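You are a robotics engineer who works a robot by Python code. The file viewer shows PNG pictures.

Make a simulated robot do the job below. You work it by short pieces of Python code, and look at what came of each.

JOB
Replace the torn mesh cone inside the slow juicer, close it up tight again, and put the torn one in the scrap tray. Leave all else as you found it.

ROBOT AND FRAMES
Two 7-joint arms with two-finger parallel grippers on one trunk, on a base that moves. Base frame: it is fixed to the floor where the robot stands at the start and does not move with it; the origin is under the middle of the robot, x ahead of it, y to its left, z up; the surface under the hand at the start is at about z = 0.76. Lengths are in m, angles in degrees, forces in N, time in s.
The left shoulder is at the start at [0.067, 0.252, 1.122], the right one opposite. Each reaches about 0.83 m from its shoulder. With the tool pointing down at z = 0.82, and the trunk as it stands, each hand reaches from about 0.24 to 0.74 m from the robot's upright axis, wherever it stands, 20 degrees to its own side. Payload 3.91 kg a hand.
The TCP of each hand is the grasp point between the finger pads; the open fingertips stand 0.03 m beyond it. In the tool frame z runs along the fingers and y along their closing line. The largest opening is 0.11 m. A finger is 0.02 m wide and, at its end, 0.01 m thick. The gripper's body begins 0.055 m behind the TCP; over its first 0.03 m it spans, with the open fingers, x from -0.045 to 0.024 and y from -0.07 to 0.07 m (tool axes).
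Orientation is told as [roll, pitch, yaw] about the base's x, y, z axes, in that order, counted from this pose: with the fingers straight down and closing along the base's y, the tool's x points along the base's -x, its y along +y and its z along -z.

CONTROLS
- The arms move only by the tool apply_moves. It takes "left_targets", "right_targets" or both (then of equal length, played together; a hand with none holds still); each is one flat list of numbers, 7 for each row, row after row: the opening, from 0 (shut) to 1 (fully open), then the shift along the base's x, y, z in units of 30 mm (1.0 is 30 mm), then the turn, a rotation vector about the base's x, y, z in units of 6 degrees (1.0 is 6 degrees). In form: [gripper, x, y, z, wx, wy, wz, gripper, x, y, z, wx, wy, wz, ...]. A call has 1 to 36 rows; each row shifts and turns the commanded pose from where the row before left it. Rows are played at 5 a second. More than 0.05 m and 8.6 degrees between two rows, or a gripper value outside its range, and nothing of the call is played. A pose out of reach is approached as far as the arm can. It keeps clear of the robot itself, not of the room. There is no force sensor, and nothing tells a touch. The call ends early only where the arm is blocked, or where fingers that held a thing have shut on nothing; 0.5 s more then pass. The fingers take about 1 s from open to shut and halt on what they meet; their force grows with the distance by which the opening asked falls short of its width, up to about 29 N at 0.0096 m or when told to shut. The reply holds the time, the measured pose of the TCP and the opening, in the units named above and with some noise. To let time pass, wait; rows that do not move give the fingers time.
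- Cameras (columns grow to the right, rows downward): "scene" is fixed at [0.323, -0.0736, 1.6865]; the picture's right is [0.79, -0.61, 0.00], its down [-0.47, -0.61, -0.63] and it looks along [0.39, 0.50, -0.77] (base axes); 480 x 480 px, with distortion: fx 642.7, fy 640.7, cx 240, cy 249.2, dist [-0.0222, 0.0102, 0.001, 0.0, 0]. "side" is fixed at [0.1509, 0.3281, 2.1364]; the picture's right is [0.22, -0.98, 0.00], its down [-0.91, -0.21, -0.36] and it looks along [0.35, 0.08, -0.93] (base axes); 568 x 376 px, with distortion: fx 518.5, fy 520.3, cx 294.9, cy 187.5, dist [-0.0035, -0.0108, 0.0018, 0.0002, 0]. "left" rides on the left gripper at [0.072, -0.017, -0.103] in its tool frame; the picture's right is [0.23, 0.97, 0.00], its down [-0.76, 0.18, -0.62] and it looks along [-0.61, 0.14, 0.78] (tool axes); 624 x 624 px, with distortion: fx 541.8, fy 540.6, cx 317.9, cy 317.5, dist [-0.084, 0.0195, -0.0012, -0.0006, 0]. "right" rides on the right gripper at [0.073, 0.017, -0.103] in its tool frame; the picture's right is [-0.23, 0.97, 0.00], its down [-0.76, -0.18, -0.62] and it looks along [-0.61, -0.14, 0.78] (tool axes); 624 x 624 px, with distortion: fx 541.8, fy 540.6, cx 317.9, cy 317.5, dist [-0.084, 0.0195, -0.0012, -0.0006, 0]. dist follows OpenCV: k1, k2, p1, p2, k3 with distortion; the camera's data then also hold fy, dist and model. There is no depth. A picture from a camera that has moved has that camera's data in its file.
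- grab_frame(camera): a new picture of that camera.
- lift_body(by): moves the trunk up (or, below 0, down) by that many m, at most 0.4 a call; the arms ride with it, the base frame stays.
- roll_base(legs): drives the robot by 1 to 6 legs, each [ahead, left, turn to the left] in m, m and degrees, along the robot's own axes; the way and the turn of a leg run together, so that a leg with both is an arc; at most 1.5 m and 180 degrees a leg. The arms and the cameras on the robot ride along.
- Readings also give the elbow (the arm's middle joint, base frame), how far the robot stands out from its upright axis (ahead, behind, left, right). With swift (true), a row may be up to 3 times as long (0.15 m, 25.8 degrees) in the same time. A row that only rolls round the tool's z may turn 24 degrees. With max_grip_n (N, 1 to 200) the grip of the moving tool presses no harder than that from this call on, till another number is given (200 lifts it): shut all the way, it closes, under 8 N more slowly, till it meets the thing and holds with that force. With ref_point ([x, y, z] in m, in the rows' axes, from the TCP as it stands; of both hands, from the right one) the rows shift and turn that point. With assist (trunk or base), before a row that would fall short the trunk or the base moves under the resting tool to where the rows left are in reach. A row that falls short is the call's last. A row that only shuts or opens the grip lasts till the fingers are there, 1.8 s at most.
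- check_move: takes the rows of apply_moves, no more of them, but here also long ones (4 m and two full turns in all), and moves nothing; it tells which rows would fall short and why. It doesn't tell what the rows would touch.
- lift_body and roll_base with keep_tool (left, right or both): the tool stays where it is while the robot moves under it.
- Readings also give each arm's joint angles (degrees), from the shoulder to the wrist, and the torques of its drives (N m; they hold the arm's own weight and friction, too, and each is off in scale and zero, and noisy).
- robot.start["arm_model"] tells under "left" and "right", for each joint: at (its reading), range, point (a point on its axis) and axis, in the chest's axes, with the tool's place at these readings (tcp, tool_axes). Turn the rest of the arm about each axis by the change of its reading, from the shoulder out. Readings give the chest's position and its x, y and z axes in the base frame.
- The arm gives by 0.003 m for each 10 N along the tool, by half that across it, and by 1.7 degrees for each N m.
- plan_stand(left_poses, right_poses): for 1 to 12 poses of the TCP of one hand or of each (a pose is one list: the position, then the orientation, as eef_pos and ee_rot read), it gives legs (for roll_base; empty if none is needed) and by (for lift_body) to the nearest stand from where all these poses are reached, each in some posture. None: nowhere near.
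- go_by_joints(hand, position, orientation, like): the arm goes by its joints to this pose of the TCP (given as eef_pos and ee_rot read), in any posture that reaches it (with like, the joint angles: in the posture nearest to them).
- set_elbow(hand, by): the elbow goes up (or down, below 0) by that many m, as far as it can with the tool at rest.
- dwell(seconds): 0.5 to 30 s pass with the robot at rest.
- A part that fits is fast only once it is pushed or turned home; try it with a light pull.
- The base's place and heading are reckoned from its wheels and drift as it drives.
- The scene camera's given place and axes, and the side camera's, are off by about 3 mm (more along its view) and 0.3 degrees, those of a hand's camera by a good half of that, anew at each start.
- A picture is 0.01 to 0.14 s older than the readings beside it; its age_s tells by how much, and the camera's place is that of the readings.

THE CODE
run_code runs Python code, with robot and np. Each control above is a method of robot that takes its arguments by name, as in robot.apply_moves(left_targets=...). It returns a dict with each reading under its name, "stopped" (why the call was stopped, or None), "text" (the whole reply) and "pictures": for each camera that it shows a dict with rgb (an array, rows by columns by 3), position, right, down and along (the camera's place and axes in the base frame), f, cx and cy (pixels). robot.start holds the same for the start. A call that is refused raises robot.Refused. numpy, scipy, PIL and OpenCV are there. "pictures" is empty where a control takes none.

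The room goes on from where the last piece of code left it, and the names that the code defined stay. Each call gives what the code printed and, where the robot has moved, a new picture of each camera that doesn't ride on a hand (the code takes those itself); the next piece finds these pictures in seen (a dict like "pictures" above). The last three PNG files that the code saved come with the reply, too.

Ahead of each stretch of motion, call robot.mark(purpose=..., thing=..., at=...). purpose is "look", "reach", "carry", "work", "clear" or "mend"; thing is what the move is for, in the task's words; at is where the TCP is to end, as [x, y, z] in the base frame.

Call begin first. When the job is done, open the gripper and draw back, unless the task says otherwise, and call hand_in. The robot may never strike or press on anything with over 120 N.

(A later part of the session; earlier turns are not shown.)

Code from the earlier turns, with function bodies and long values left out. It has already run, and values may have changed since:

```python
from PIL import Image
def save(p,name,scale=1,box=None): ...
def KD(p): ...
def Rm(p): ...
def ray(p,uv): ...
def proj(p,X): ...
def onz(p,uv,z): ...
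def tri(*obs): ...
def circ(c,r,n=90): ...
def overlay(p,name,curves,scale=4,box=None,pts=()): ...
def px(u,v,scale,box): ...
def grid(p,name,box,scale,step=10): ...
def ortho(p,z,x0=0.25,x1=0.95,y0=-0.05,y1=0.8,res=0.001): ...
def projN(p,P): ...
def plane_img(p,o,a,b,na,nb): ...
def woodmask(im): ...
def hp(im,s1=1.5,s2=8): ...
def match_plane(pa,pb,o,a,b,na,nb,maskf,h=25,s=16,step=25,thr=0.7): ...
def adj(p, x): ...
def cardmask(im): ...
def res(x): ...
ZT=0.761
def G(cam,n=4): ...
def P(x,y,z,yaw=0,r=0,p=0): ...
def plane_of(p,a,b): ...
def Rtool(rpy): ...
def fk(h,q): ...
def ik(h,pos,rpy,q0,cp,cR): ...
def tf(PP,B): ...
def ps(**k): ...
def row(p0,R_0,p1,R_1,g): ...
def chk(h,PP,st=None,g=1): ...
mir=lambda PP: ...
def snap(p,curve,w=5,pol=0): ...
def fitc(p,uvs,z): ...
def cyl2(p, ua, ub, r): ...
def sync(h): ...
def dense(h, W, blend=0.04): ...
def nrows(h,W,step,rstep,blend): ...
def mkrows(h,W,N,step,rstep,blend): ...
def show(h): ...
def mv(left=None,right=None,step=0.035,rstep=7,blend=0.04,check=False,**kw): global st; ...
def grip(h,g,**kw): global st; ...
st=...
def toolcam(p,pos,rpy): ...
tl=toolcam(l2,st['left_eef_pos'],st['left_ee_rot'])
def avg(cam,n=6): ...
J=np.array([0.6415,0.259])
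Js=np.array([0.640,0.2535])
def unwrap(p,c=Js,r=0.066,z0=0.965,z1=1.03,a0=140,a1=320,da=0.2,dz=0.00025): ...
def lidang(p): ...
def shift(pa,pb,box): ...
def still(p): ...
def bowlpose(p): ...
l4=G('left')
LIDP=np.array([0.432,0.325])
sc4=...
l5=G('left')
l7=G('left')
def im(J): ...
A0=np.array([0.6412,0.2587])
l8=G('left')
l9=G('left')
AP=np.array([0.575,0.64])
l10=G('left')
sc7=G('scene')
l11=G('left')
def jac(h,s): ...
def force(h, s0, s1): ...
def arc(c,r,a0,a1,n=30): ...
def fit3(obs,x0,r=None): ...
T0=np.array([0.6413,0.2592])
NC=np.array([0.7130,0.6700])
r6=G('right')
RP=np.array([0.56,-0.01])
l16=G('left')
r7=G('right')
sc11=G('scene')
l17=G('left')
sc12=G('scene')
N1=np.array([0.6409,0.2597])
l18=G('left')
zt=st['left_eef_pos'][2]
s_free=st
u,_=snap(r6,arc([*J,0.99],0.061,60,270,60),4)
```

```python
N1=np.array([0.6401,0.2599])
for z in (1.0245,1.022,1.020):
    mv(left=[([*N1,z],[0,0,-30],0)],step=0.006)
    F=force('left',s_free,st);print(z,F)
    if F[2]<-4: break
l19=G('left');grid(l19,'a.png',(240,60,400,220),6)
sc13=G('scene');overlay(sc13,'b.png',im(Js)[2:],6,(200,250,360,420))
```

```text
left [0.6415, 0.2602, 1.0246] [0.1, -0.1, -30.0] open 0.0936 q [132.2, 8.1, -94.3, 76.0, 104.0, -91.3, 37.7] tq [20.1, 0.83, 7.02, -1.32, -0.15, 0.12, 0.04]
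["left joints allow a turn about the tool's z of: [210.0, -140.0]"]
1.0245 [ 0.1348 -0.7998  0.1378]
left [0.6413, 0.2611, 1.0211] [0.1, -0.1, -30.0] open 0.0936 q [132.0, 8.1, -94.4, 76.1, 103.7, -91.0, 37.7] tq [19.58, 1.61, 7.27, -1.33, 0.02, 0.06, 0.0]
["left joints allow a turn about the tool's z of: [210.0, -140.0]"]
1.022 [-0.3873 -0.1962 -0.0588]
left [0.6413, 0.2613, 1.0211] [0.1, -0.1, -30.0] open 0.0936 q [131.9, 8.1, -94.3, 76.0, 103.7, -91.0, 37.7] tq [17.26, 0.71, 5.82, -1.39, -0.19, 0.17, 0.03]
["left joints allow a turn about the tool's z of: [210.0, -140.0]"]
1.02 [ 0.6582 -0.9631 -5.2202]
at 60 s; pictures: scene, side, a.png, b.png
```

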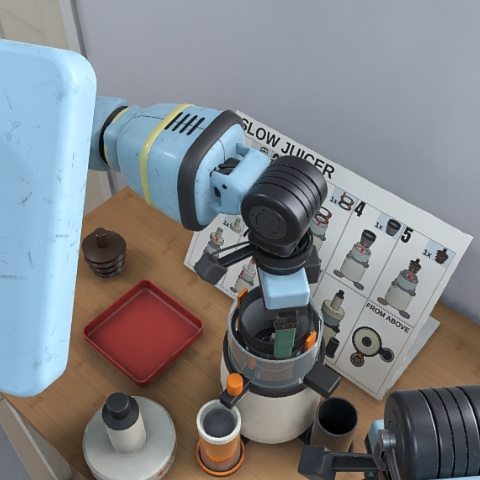

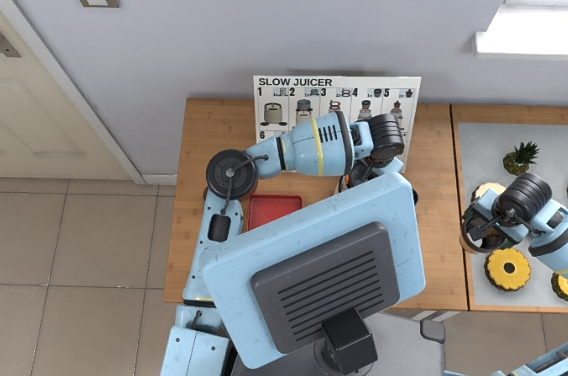

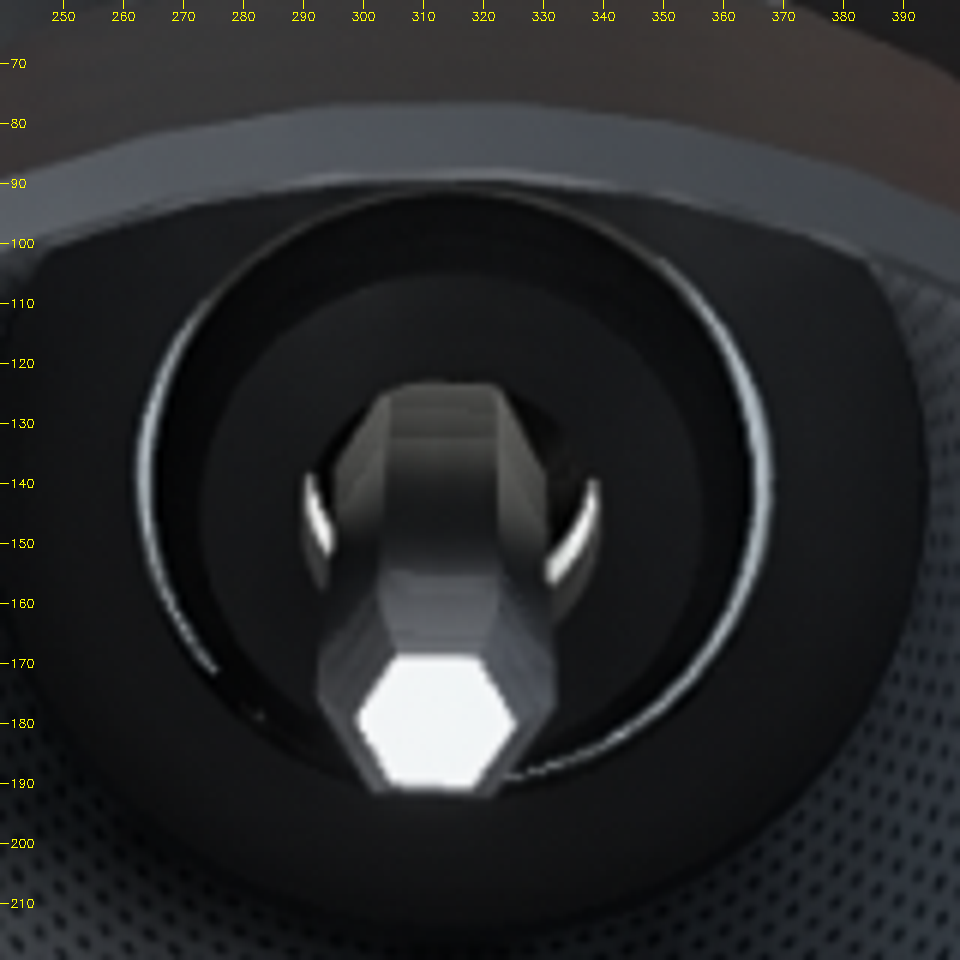

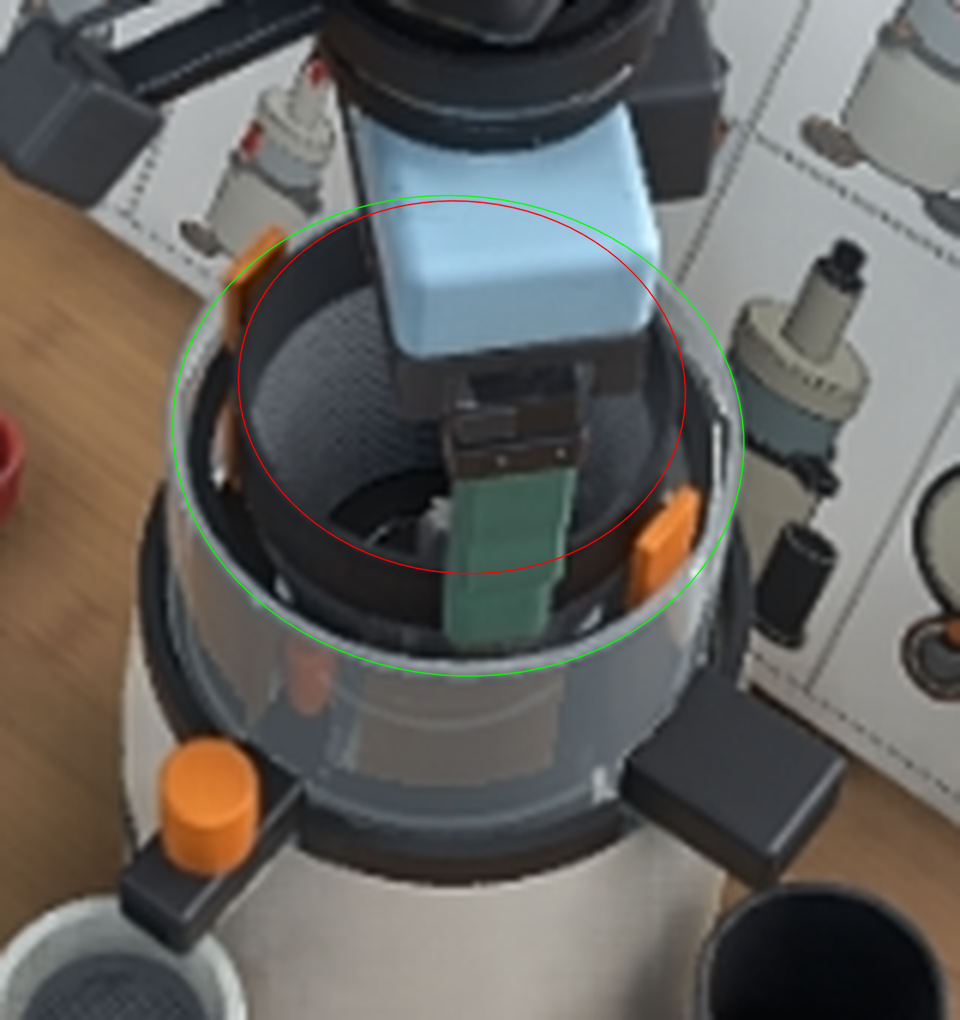

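```python
robot.mark(purpose='clear',thing='new mesh cone',at=[*map(float,N1),1.08])
grip('left',1);l20=G('left')
u,_=snap(l20,arc([*J,1.006],0.047,0,360,72),4);print(fit3([(l20,u)],[*J,1.007,0.047],0.047))
robot.mark(purpose='reach',thing='auger',at=[*map(float,AP),0.8675])
mv(left=[([*N1,1.10],[0,0,-30],1),([0.61,0.44,1.07],[0,0,-30],0.7),([*AP,0.96],[0,0,-30],0.4),([*AP,0.905],[0,0,-30],0.4)],step=0.037,blend=0.04)
l21=G('left');sc14=G('scene');print(bowlpose(sc14),'cone vs old',shift(sc7,sc14,(238,330,316,362)),'auger',shift(sc11,sc14,(86,252,126,280)))
overlay(l21,'a.png',[circ([*AP,0.863],0.0105)],1.5);overlay(sc14,'b.png',im(Js)[2:],6,(200,250,360,420))
```

```text
left [0.6403, 0.2596, 1.0188] [0.1, -0.1, -30.0] open 0.1096 q [131.7, 8.1, -94.4, 76.2, 103.6, -90.9, 37.8] tq [19.4, 0.94, 7.01, -0.98, -0.04, 0.08, 0.08]
(array([0.642 , 0.2591, 1.0055, 0.047 ]), np.float64(0.00011196227619820337))
left [0.5757, 0.6417, 0.9058] [0.1, 0.1, -30.2] open 0.044 q [121.3, 68.2, -99.9, 108.1, 89.3, -83.4, 9.8] tq [13.46, -0.44, 7.51, 0.4, -0.03, -0.04, 0.11]
["left joints allow a turn about the tool's z of: [180.0, -160.0]"]
('bowl turn,dz', array([ 1.9, -0.2]), array([-0.1 , -0.14,  0.65,  0.3 ])) cone vs old (0.0, 0.0, 0.99) auger (-0.25, 0.25, 0.81)
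at 65 s; pictures: scene, side, a.png, b.png
```

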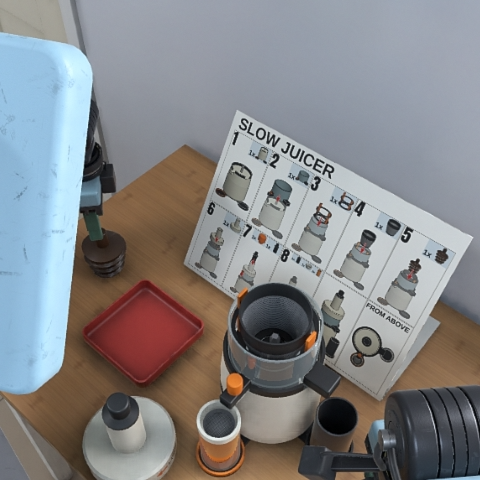

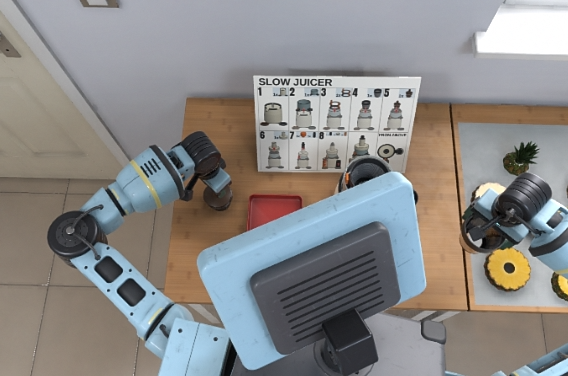

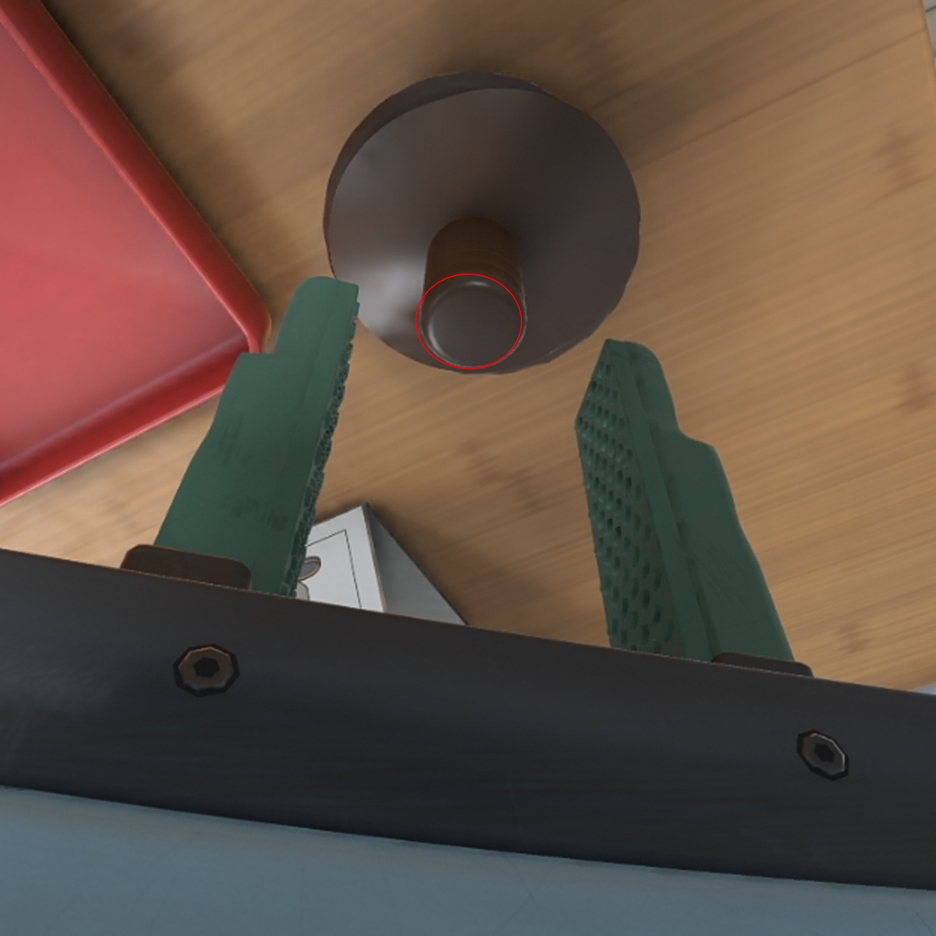

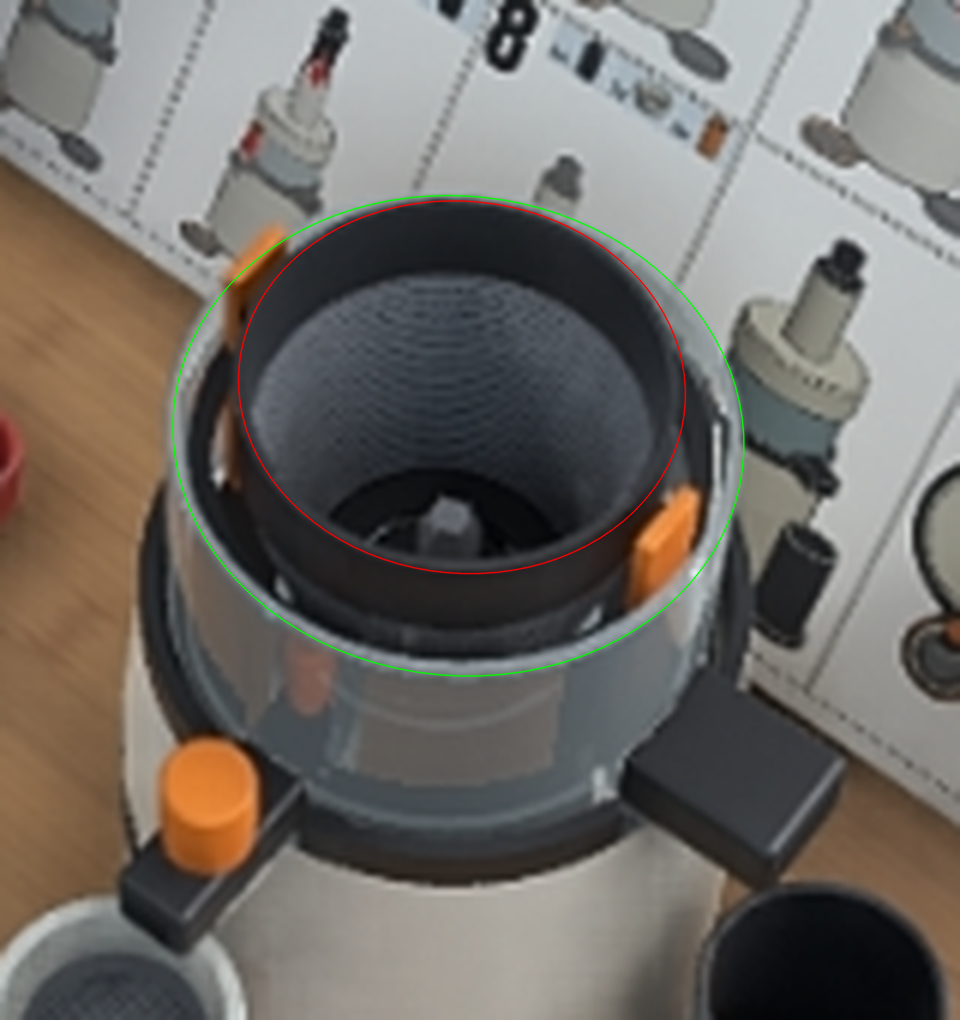

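```python
mv(left=[([*AP,0.8685],[0,0,-30],0.4)],step=0.018)
grip('left',0)
robot.mark(purpose='carry',thing='auger',at=[*map(float,A0),1.029])
mv(left=[([*AP,1.02],[0,0,-30],0),([0.605,0.46,1.145],[0,0,-30],0),([*A0,1.145],[0,0,-30],0),([*A0,1.125],[0,0,-30],0)],step=0.035,blend=0.05)
l22=G('left');print('in hand',shift(l11,l22,(285,250,345,315)),shift(l11,l22,(240,95,380,130)))
for p in (l11,l10,l22):
    u,_=snap(p,arc([*J,0.99],0.061,40,120,30),4);u2,_=snap(p,arc([*J,0.99],0.061,210,280,30),4);print(fitc(p,np.r_[u,u2],0.99),p['position'])
overlay(l22,'a.png',im(J)[2:],1.5)
```

```text
left [0.5754, 0.6416, 0.8692] [0.1, 0.1, -30.2] open 0.044 q [117.1, 67.7, -100.9, 107.3, 86.4, -79.2, 9.9] tq [13.29, -0.62, 8.07, 0.37, 0.05, -0.07, -0.01]
["left joints allow a turn about the tool's z of: [180.0, -160.0]"]
left [0.5758, 0.6416, 0.8696] [0.0, 0.1, -30.2] open 0.0212 q [117.1, 67.7, -100.9, 107.2, 86.4, -79.2, 9.9] tq [12.93, -0.54, 7.39, -0.05, 0.01, 0.1, 0.0]
left [0.6413, 0.2568, 1.1243] [0.1, 0.1, -30.2] open 0.021 q [138.6, 4.7, -88.6, 66.4, 108.2, -101.1, 33.7] tq [20.16, 1.38, 6.56, -2.04, 0.02, 0.0, 0.06]
["left joints allow a turn about the tool's z of: [200.0, -160.0]"]
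in hand (0.0, -2.5, 0.98) (-1.0, 0.0, 0.99)
(array([0.6416, 0.2586, 0.0611]), np.float64(0.00023043344835360635)) [0.5674 0.2807 1.2466]
(array([0.6412, 0.2587, 0.0608]), np.float64(0.00022350509037977542)) [0.5676 0.2794 1.1532]
(array([0.6407, 0.2595, 0.0609]), np.float64(0.00018276165141464448)) [0.5684 0.2799 1.2274]
at 71 s; pictures: scene, side, a.png
```

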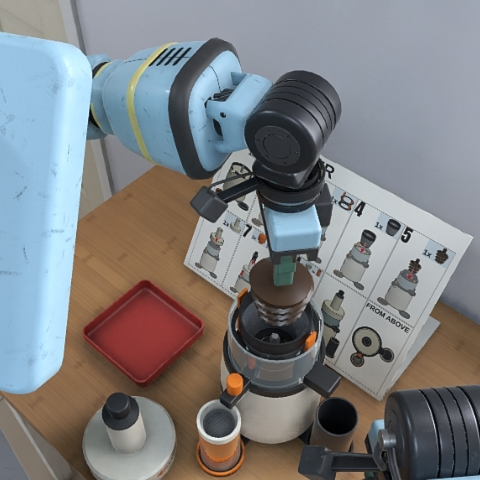

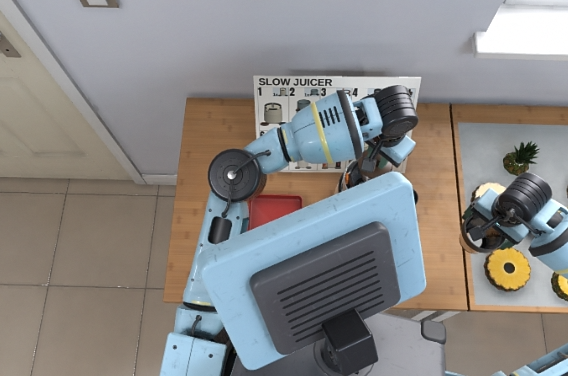

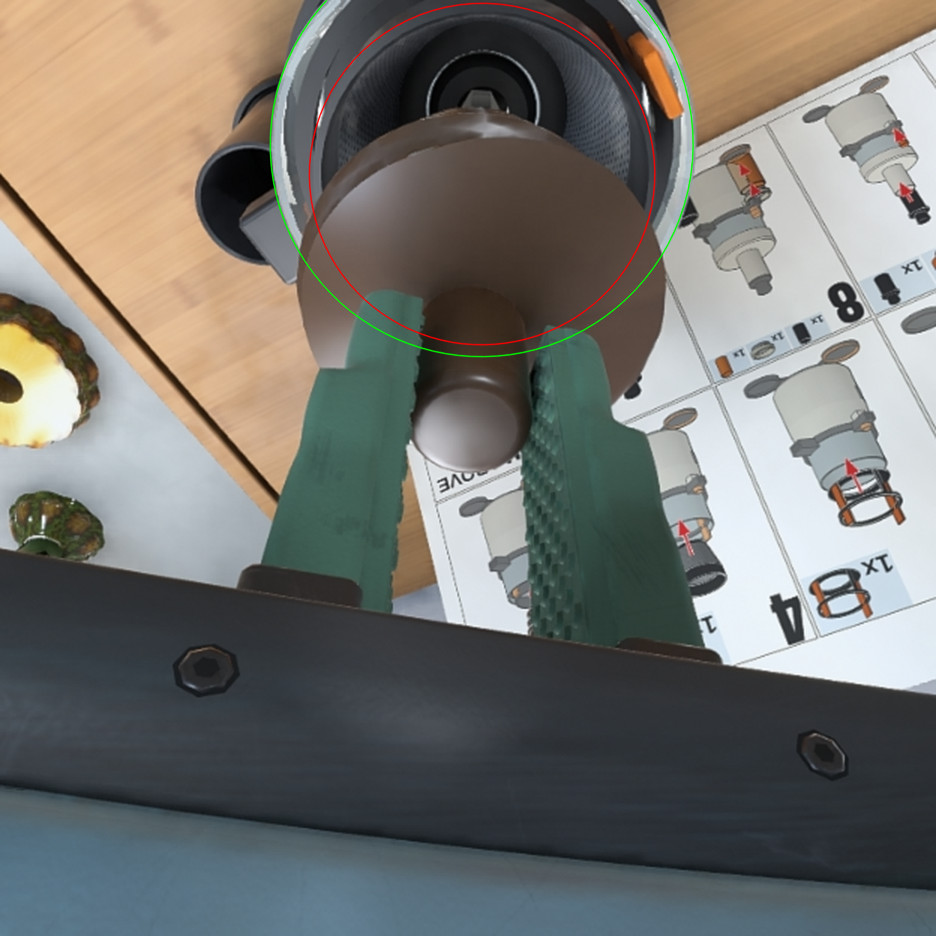

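```python
A1=A0+[-0.0011,0.0007]
mv(left=[([*A1,1.07],[0,0,-29.9],0)],step=0.02);s_free=st
for z in (1.056,1.046,1.031,1.028,1.026):
    mv(left=[([*A1,z],[0,0,-29.9],0)],step=0.007)
    F=force('left',s_free,st);print(z,F)
    if F[2]<-4: break
l23=G('left');print('in hand',shift(l22,l23,(285,250,345,315)),'vs first grasp: pin',shift(l9,l23,(285,250,345,315)),'tab',shift(l9,l23,(455,80,535,190)))
Image.fromarray(np.hstack([l9['rgb'],l23['rgb']])).save('a.png')
```

```text
left [0.6414, 0.258, 1.0691] [0.1, 0.1, -30.2] open 0.021 q [134.4, 6.7, -91.6, 72.1, 105.8, -95.5, 35.9] tq [20.27, 1.54, 7.06, -1.42, -0.03, 0.11, 0.01]
["left joints allow a turn about the tool's z of: [210.0, -140.0]"]
left [0.6413, 0.258, 1.0563] [0.1, 0.1, -30.1] open 0.021 q [133.3, 7.1, -92.0, 73.3, 104.9, -94.5, 36.4] tq [19.79, 1.21, 7.01, -1.88, -0.16, 0.15, 0.01]
["left joints allow a turn about the tool's z of: [210.0, -140.0]"]
1.056 [ 0.7129 -0.3266 -0.8402]
left [0.6411, 0.2586, 1.0462] [0.1, 0.2, -30.2] open 0.021 q [132.3, 7.5, -92.3, 74.3, 104.2, -93.7, 36.9] tq [20.65, 1.57, 7.24, -1.65, -0.07, 0.08, 0.02]
["left joints allow a turn about the tool's z of: [210.0, -140.0]"]
1.046 [0.1548 0.1263 0.7611]
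left [0.6408, 0.2588, 1.0321] [0.0, 0.1, -30.2] open 0.021 q [131.5, 7.8, -93.8, 75.2, 103.9, -91.7, 37.1] tq [18.67, -0.04, 6.07, -0.99, -0.14, 0.12, 0.13]
["left joints allow a turn about the tool's z of: [210.0, -140.0]"]
1.031 [-0.1098 -0.9987 -3.7102]
left [0.6407, 0.2588, 1.0321] [0.1, 0.0, -30.2] open 0.021 q [131.5, 7.8, -93.8, 75.3, 103.8, -91.7, 37.2] tq [15.88, 0.59, 5.33, -0.93, -0.03, 0.24, 0.0]
["left joints allow a turn about the tool's z of: [210.0, -140.0]"]
1.028 [ 0.1579 -1.0331 -8.3839]
in hand (3.75, -6.0, 0.85) vs first grasp: pin (0.0, -2.75, 0.99) tab (-3.75, -3.75, 0.96)
at 75 s; pictures: scene, side, a.png
```

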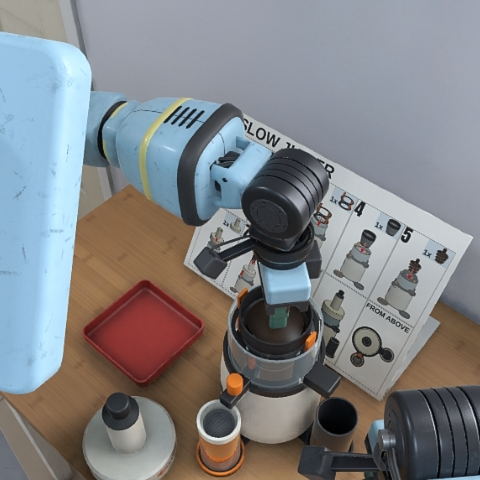

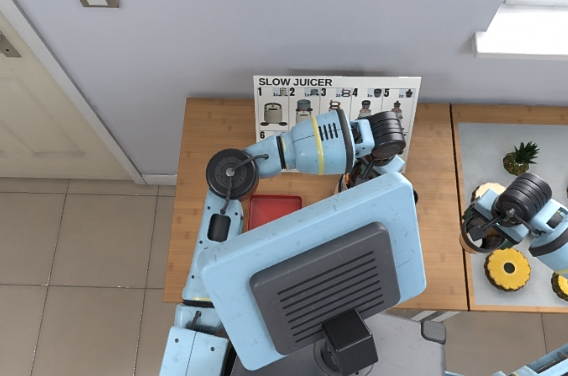

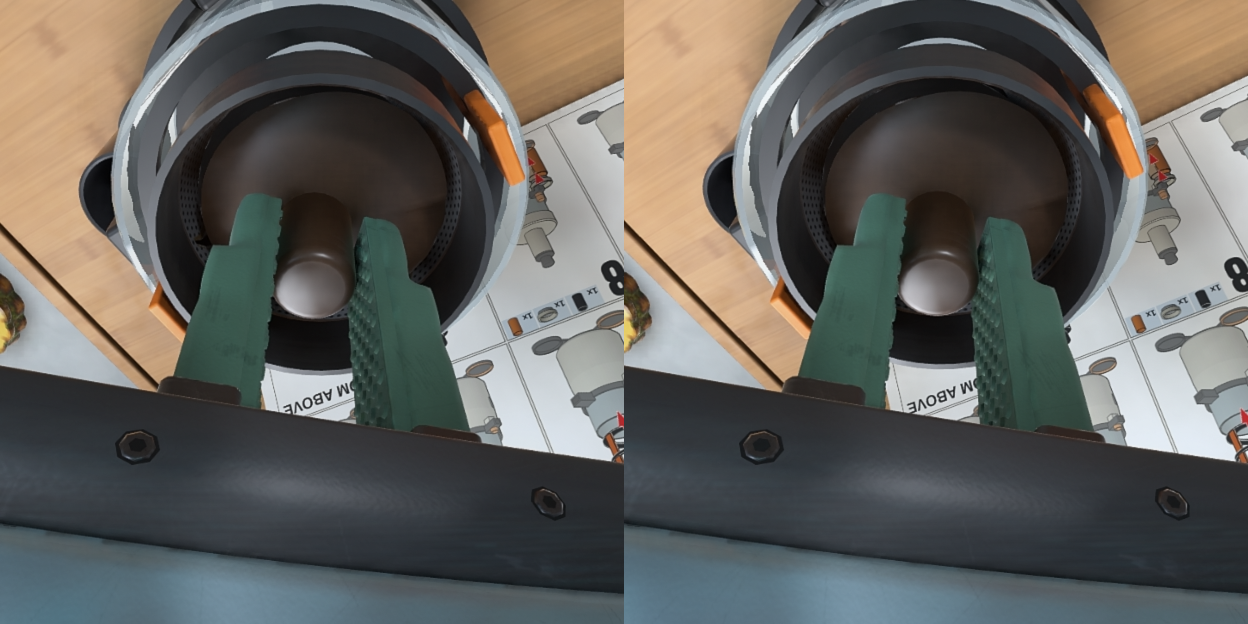

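```python
robot.mark(purpose='clear',thing='auger',at=[*map(float,A1),1.09])
grip('left',0.4);l24=G('left')
for nm,b in (('pin',(285,250,350,320)),('tab',(455,80,535,190)),('near rim',(260,60,400,92)),('far rim',(270,350,380,378)),('disc edge',(380,110,455,200)),('bowl',(105,130,150,230))): print(nm,shift(l8,l24,b))
Image.fromarray(np.hstack([l8['rgb'][:420,80:560],l24['rgb'][:420,80:560]])).resize((1680,735),Image.LANCZOS).save('a.png')
```

```text
left [0.6405, 0.2593, 1.0279] [-0.1, 0.1, -29.9] open 0.0438 q [131.2, 7.9, -94.0, 75.6, 103.6, -91.4, 37.6] tq [19.62, 1.0, 6.8, -1.64, -0.09, 0.08, 0.02]
pin (-6.0, 6.0, 0.95)
tab (-0.5, 1.0, 0.99)
near rim (-4.5, -2.25, 0.98)
far rim (-1.75, 3.5, 0.99)
disc edge (-3.5, -2.25, 0.95)
bowl (-6.0, 2.0, 0.88)
at 76 s; pictures: scene, side, a.png
```

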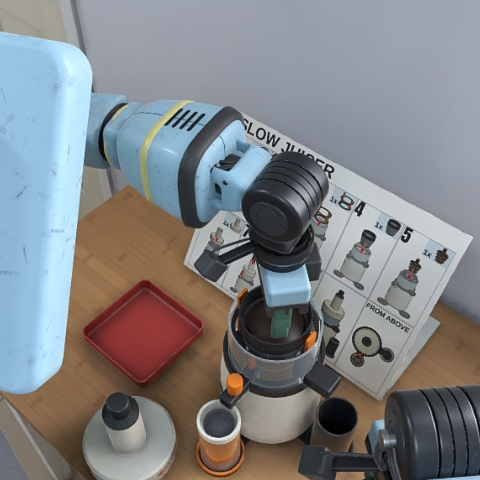

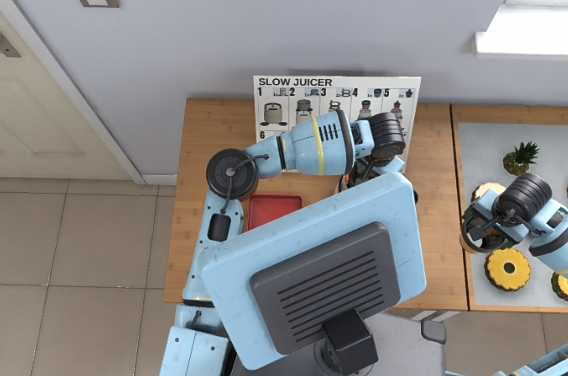

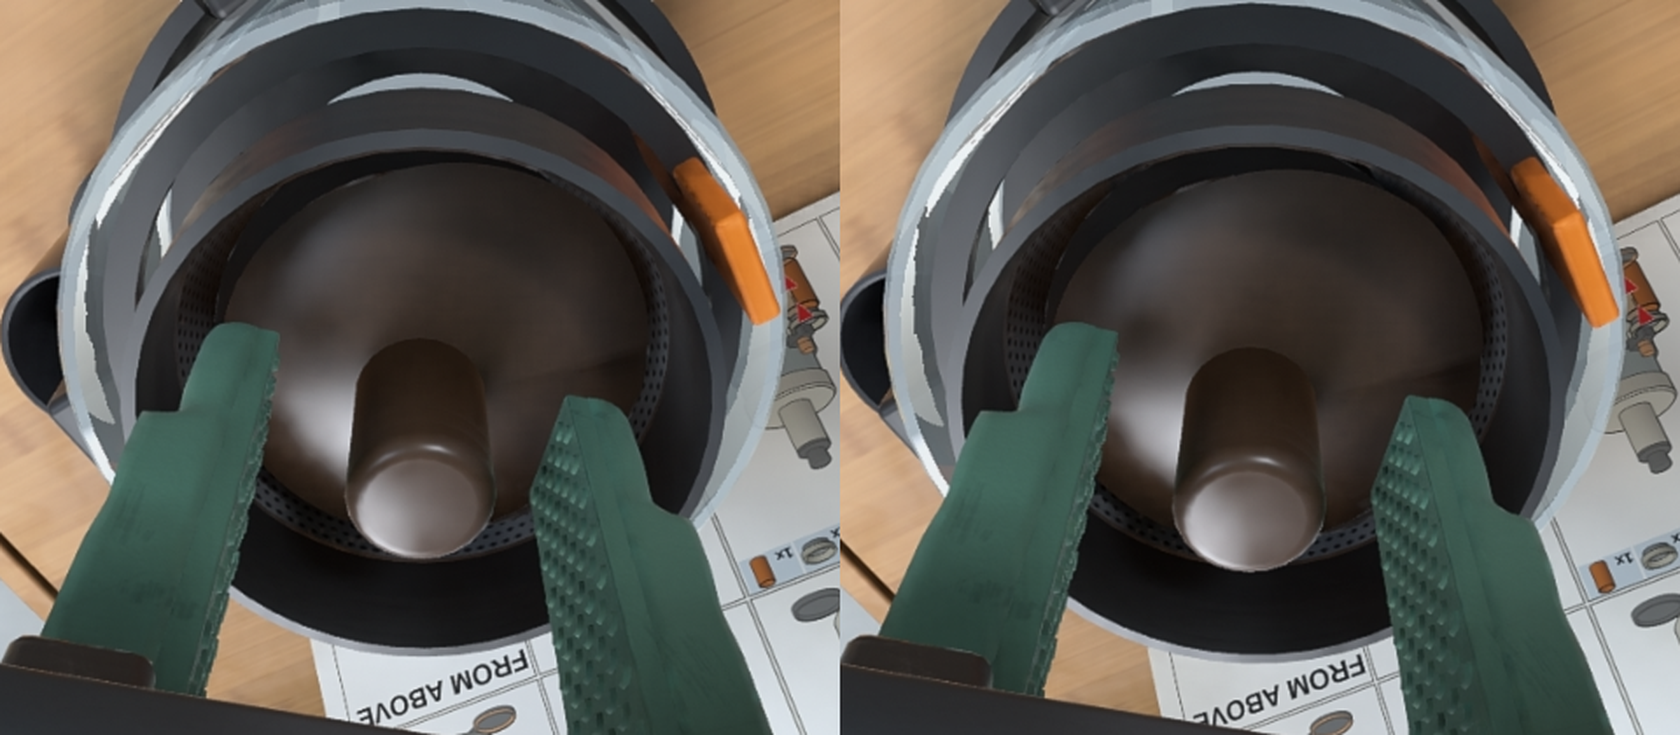

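```python
def boost(p,g=0.45):
    q=dict(p);q['rgb']=(255*(p['rgb']/255.)**g).astype(np.uint8);return q
def fitring(p,c,r,arcs,ws=(5,2.5,1.5),fixr=True):
    x=np.r_[c,r]
    for w in ws:
        u=np.concatenate([snap(p,arc(x[:3],x[3],a,b,max(6,int((b-a)/2))),w)[0] for a,b in arcs])
        if fixr: x,e=fit3([(p,u)],x,r)
        else:
            y,e=fitc(p,u,x[2]);x=np.array([y[0],y[1],x[2],y[2]])
    return x,e
l24=G('left',10)
out={}
for nm,p in (('l7',l7),('l8',l8),('l9',l9),('l23',l23),('l24',l24)):
    p=boost(p)
    xb,eb=fitring(p,[*J,0.99],0.061,[(45,85),(120,150),(190,275)])
    xc,ec=fitring(p,[*J,1.0064],0.047,[(-35,5),(60,90),(115,255)])
    out[nm]=(xb,xc);print(nm,xb,round(eb,5),xc,round(ec,5))
for nm,p,f in (('l8',l8,'a.png'),('l24',l24,'b.png')):
    overlay(boost(p),f,[circ(out[nm][1][:3],0.047),circ([0.6408,0.260,0.984],0.036)],3.5,(140,60,500,390))
```

```text
l7 [0.6412 0.2582 0.9895 0.061 ] 0.00021 [0.6414 0.2586 1.0062 0.047 ] 0.00013
l8 [0.64   0.2593 0.9895 0.061 ] 0.00013 [0.6411 0.2591 1.0058 0.047 ] 9e-05
l9 [0.6401 0.2594 0.9895 0.061 ] 0.00015 [0.6412 0.2591 1.0057 0.047 ] 8e-05
l23 [0.6411 0.2603 0.9889 0.061 ] 0.00014 [0.642  0.2602 1.0052 0.047 ] 5e-05
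l24 [0.6411 0.2597 0.9886 0.061 ] 0.00011 [0.642  0.2595 1.0049 0.047 ] 8e-05
at 76 s; pictures: a.png, b.png
```

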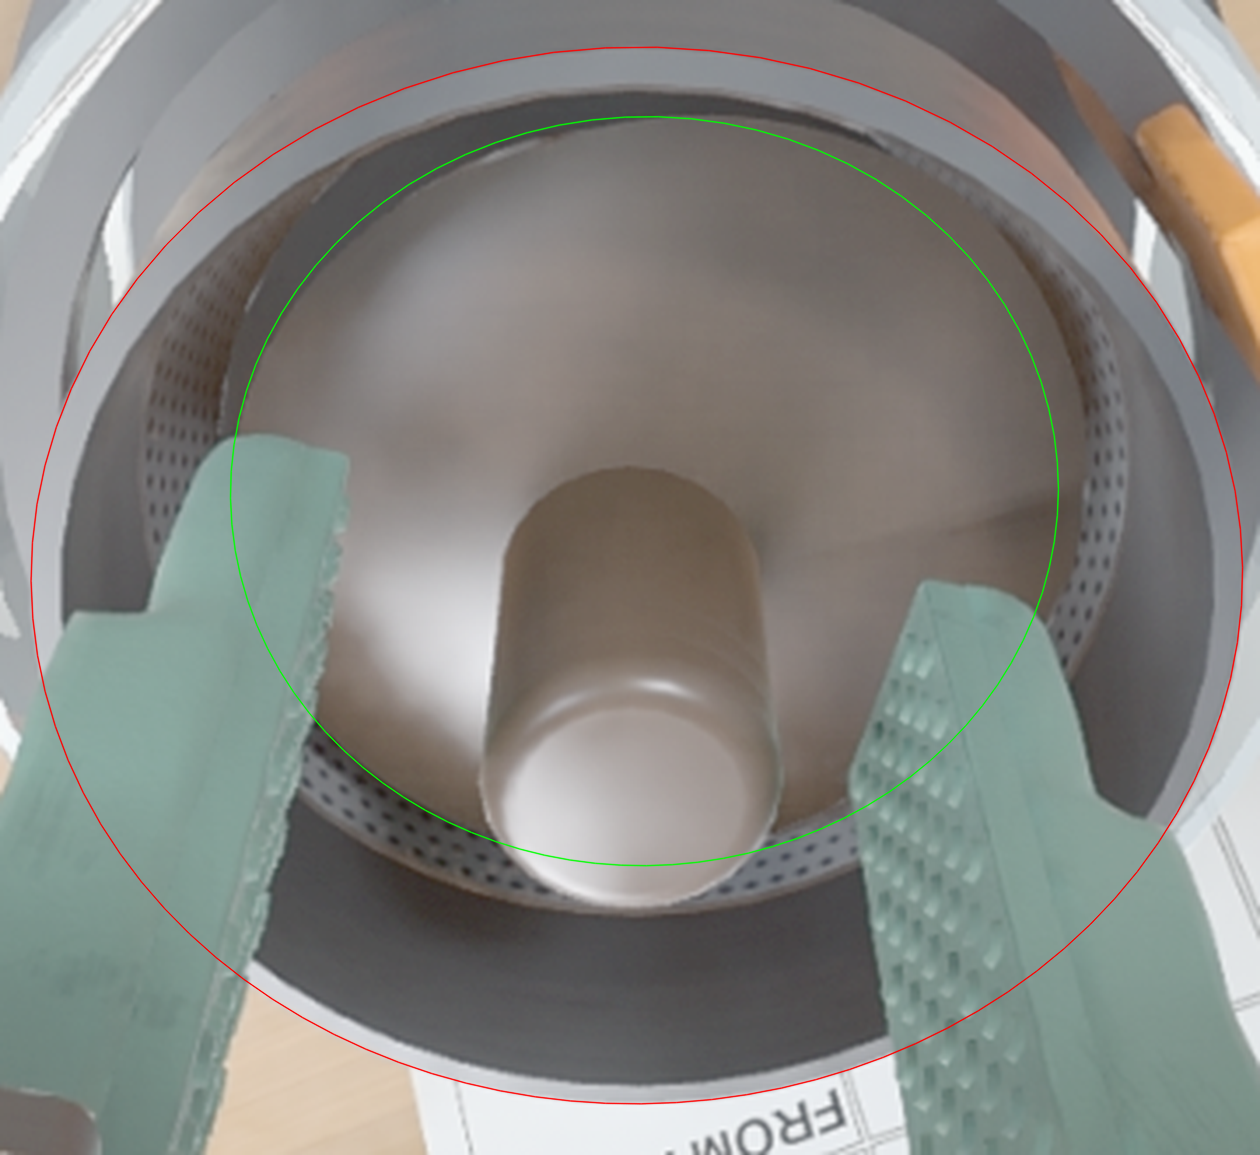

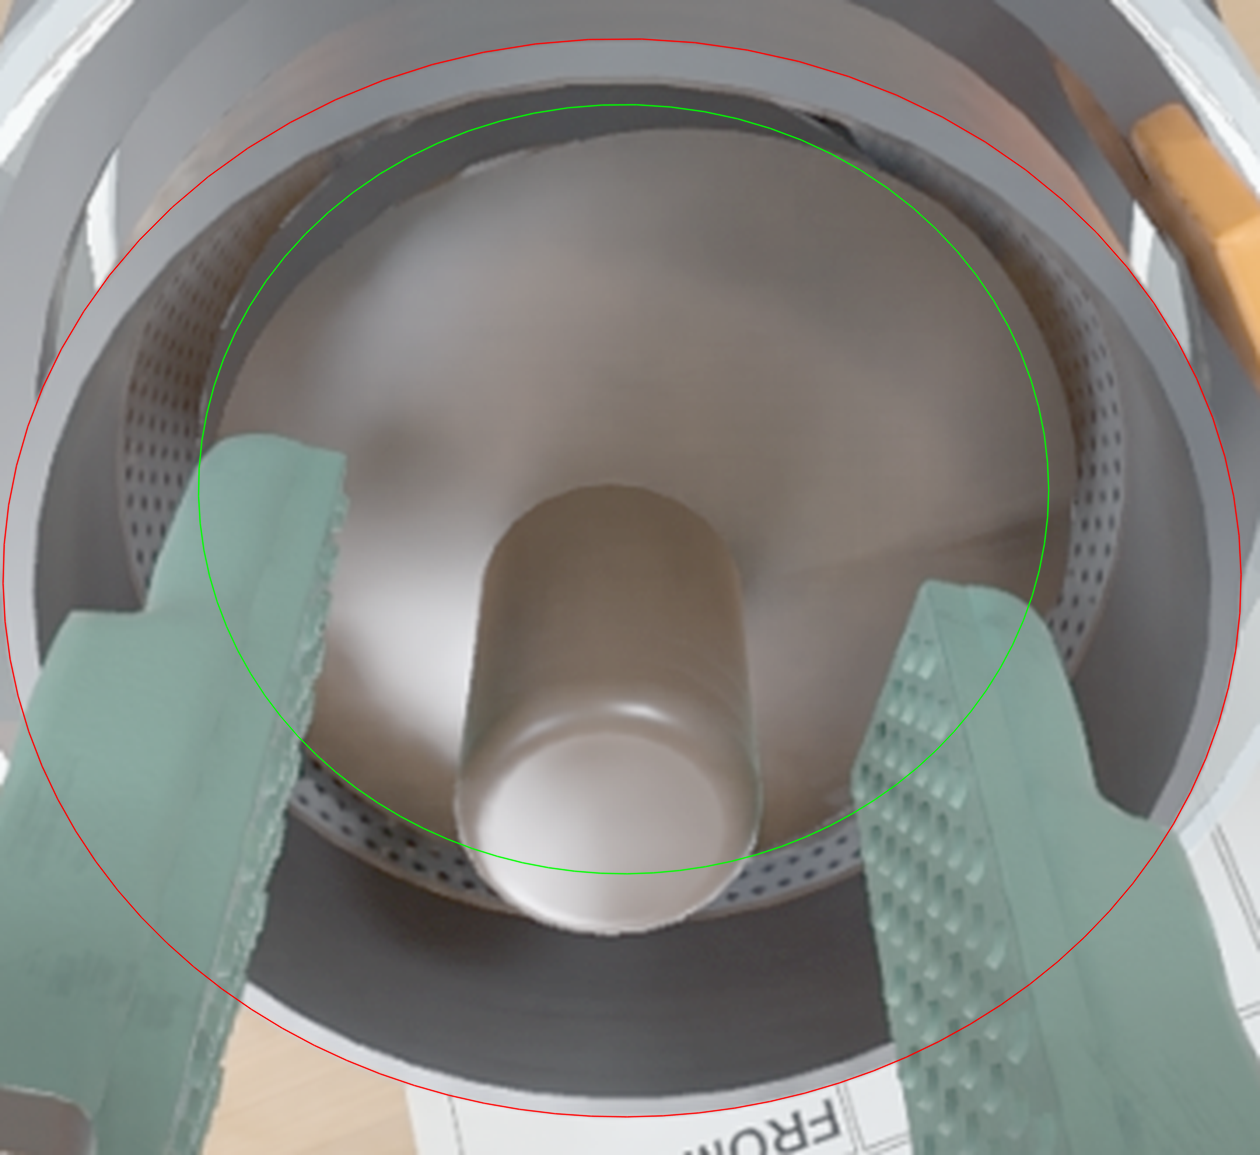

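```python
robot.mark(purpose='reach',thing='slow juicer lid',at=[*map(float,LIDP),0.8645])
ok=mv(left=[([*A1,1.10],[0,0,-28],0.42),([0.52,0.298,1.09],[0,0,15],0.6),([*LIDP,1.01],[0,0,52],0.72),([*LIDP,0.95],[0,0,60],0.72)],step=0.035,rstep=8,blend=0.035)
l25=G('left');sc15=G('scene');print(bowlpose(sc15),'auger pin vs before',shift(sc4,sc15,(266,297,289,328)),'cone',shift(sc4,sc15,(238,330,316,362)))
overlay(l25,'a.png',[circ([*LIDP,0.908],0.0145),circ([*LIDP,0.879],0.025),circ([*LIDP,0.793],0.066)],1.5)
Image.fromarray(np.hstack([sc4['rgb'][270:410,210:350],sc15['rgb'][270:410,210:350]])).resize((1680,840),Image.LANCZOS).save('b.png')
```

```text
left [0.4321, 0.326, 0.9495] [0.2, -0.1, 59.9] open 0.0803 q [140.5, 22.0, -108.5, 130.2, 100.9, -69.7, 162.8] tq [14.69, 0.82, 6.41, -1.15, 0.01, 0.02, 0.02]
["left joints allow a turn about the tool's z of: [330.0, -10.0]"]
('bowl turn,dz', array([ 1.9, -0.2]), array([-0.1 , -0.14,  0.65,  0.3 ])) auger pin vs before (1.0, 0.0, 0.97) cone (0.0, 0.0, 0.99)
at 79 s; pictures: scene, side, a.png, b.png
```

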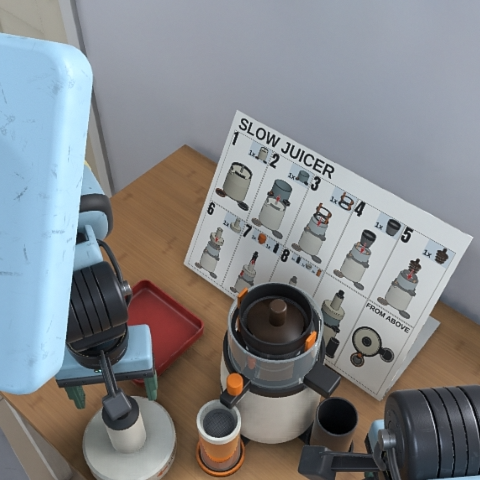

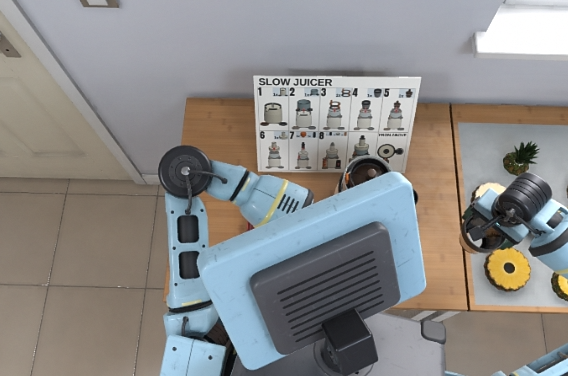

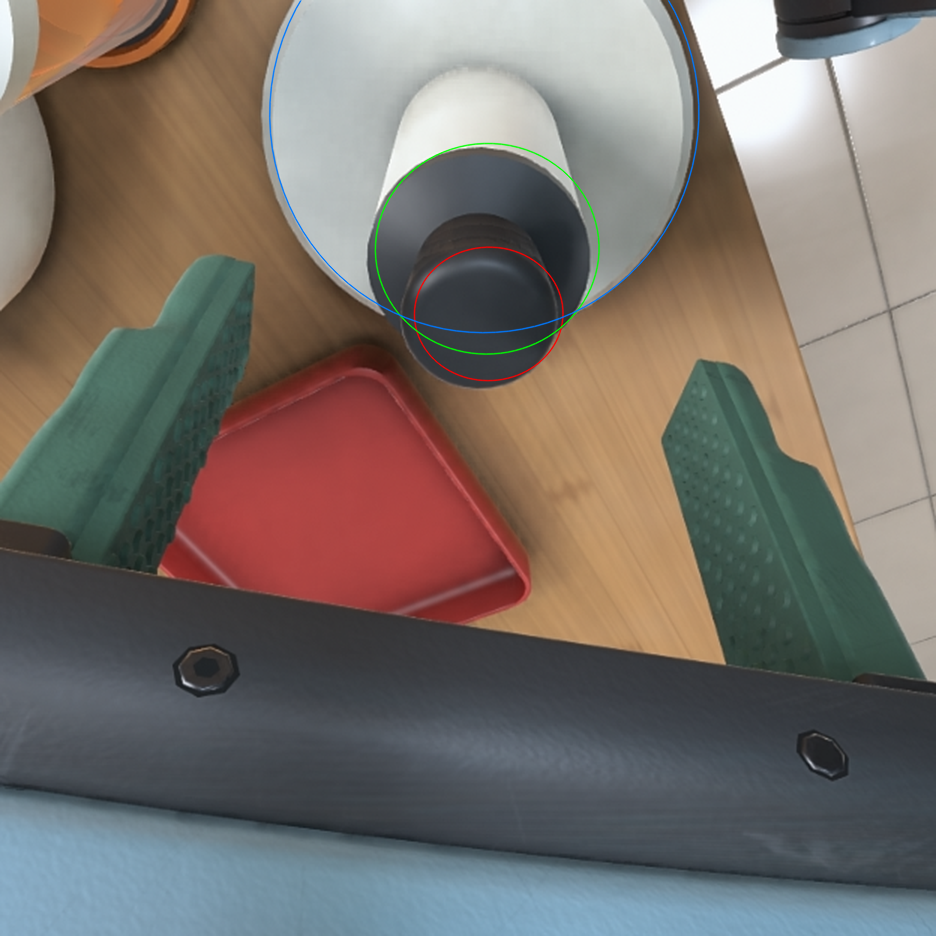

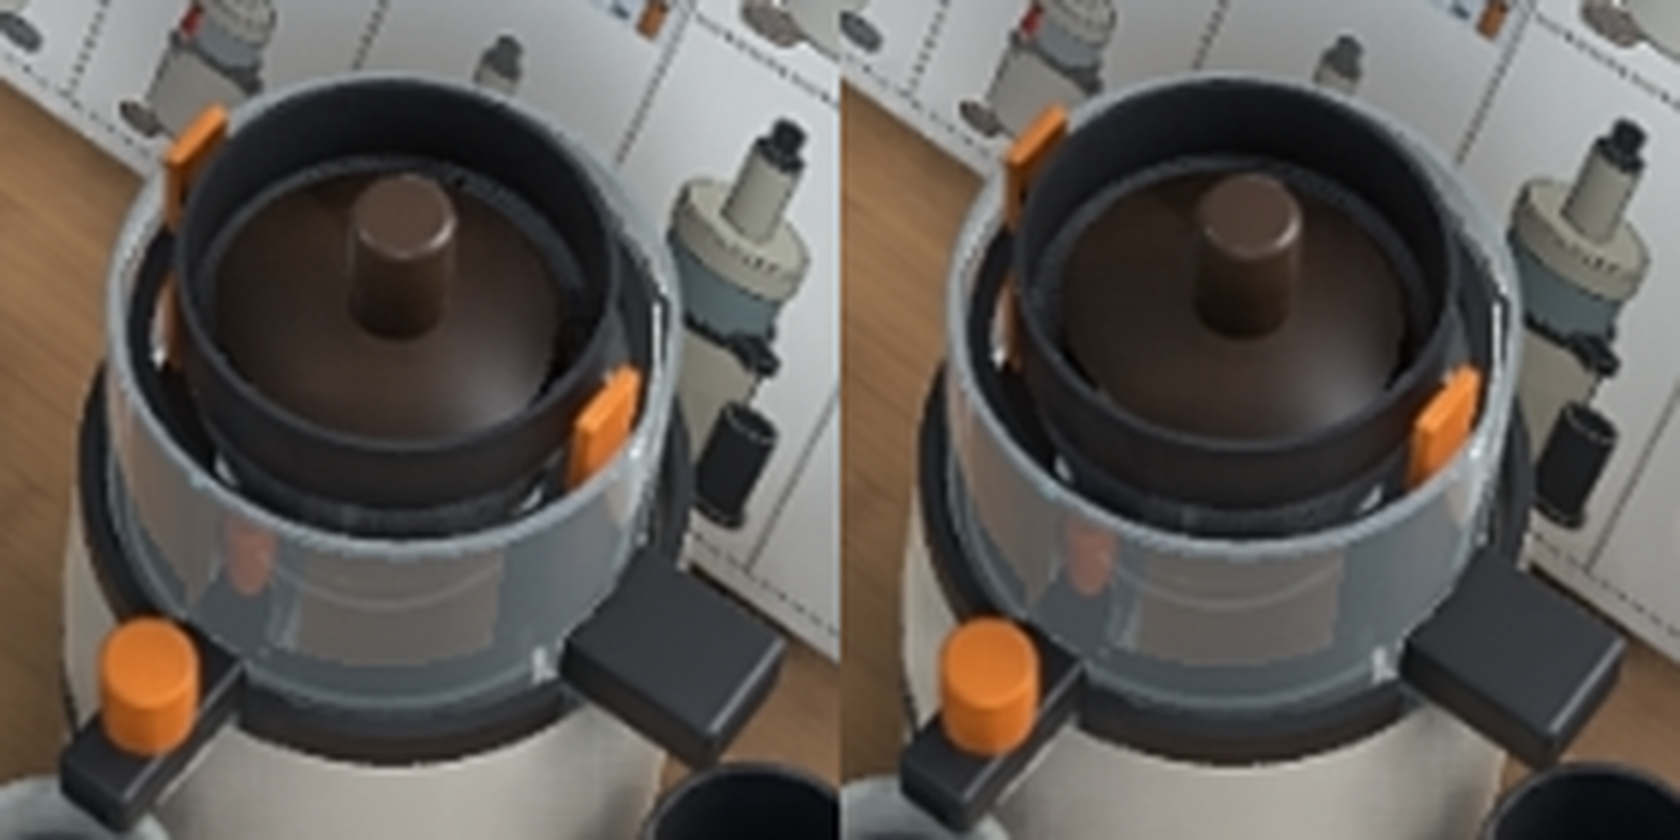

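```python
LG=LIDP+[0.001,0]
mv(left=[([*LG,0.8645],[0,0,60.5],0.72)],step=0.025)
grip('left',0)
robot.mark(purpose='carry',thing='slow juicer lid',at=[*map(float,J),1.086])
L1=np.array([0.6412,0.2590])
W=[([*LG,0.97],[0,0,60.5],0),([0.44,0.325,1.09],[0,0,61],0),([0.52,0.30,1.155],[0,0,61.5],0),([*L1,1.162],[0,0,61.5],0),([*L1,1.125],[0,0,61.5],0)]
mv(left=W,step=0.033,blend=0.04)
l26=G('left');sc16=G('scene')
def tc(p):
    # camera in the tool frame, nominal mount with calibration
    q=dict(tl);q['rgb']=p['rgb'];return q
def lidinhand(p):
    q=tc(p);r=[]
    for c,rad,arcs in (([0,0,0.071],0.0662,[(60,115),(245,285)]),([0,0,-0.015],0.0247,[(-65,45)])):
        x=np.r_[c,rad]
        for w in (7,3,1.5):
            u=np.concatenate([snap(q,arc(x[:3],rad,a,b,30),w)[0] for a,b in arcs]);x,e=fit3([(q,u)],x,rad)
        r.append((x[:3],round(e,5)))
    return r
for p in (l4,l5,l26): print(lidinhand(p))
print(shift(l4,l26,(250,215,390,270)),shift(l4,l26,(280,295,370,330)))
Image.fromarray(np.hstack([l4['rgb'],l26['rgb']])).save('a.png');save(sc16,'b.png',4,(160,120,400,450))
```

```text
left [0.4339, 0.3259, 0.8628] [-0.1, 0.0, 60.4] open 0.0803 q [131.3, 18.4, -117.6, 128.5, 85.9, -63.9, 168.3] tq [14.36, 0.83, 5.55, 0.44, -0.23, 0.09, 0.1]
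["left joints allow a turn about the tool's z of: [340.0, 0.0]"]
left [0.4338, 0.3259, 0.8627] [0.0, 0.0, 60.4] open 0.0496 q [131.3, 18.5, -117.6, 128.5, 85.9, -63.9, 168.3] tq [14.92, 0.04, 5.82, 0.41, -0.3, 0.06, 0.09]
left [0.6425, 0.2592, 1.126] [0.0, 0.0, 61.3] open 0.0496 q [144.7, 4.4, -99.0, 65.9, 117.3, -95.1, 122.0] tq [20.35, 2.72, 6.59, -3.3, -0.04, 0.17, 0.06]
["left joints allow a turn about the tool's z of: [290.0, -70.0]"]
[(array([-0.0017, -0.0006,  0.0698]), np.float64(6e-05)), (array([-0.0019, -0.0006, -0.0132]), np.float64(6e-05))]
[(array([-0.0018, -0.0006,  0.0699]), np.float64(5e-05)), (array([-0.0018, -0.0007, -0.0134]), np.float64(5e-05))]
[(array([-0.0006, -0.0005,  0.069 ]), np.float64(8e-05)), (array([-0.0008, -0.0006, -0.014 ]), np.float64(5e-05))]
(1.5, -2.75, 1.0) (1.25, -1.75, 0.99)
at 86 s; pictures: scene, side, a.png, b.png
```

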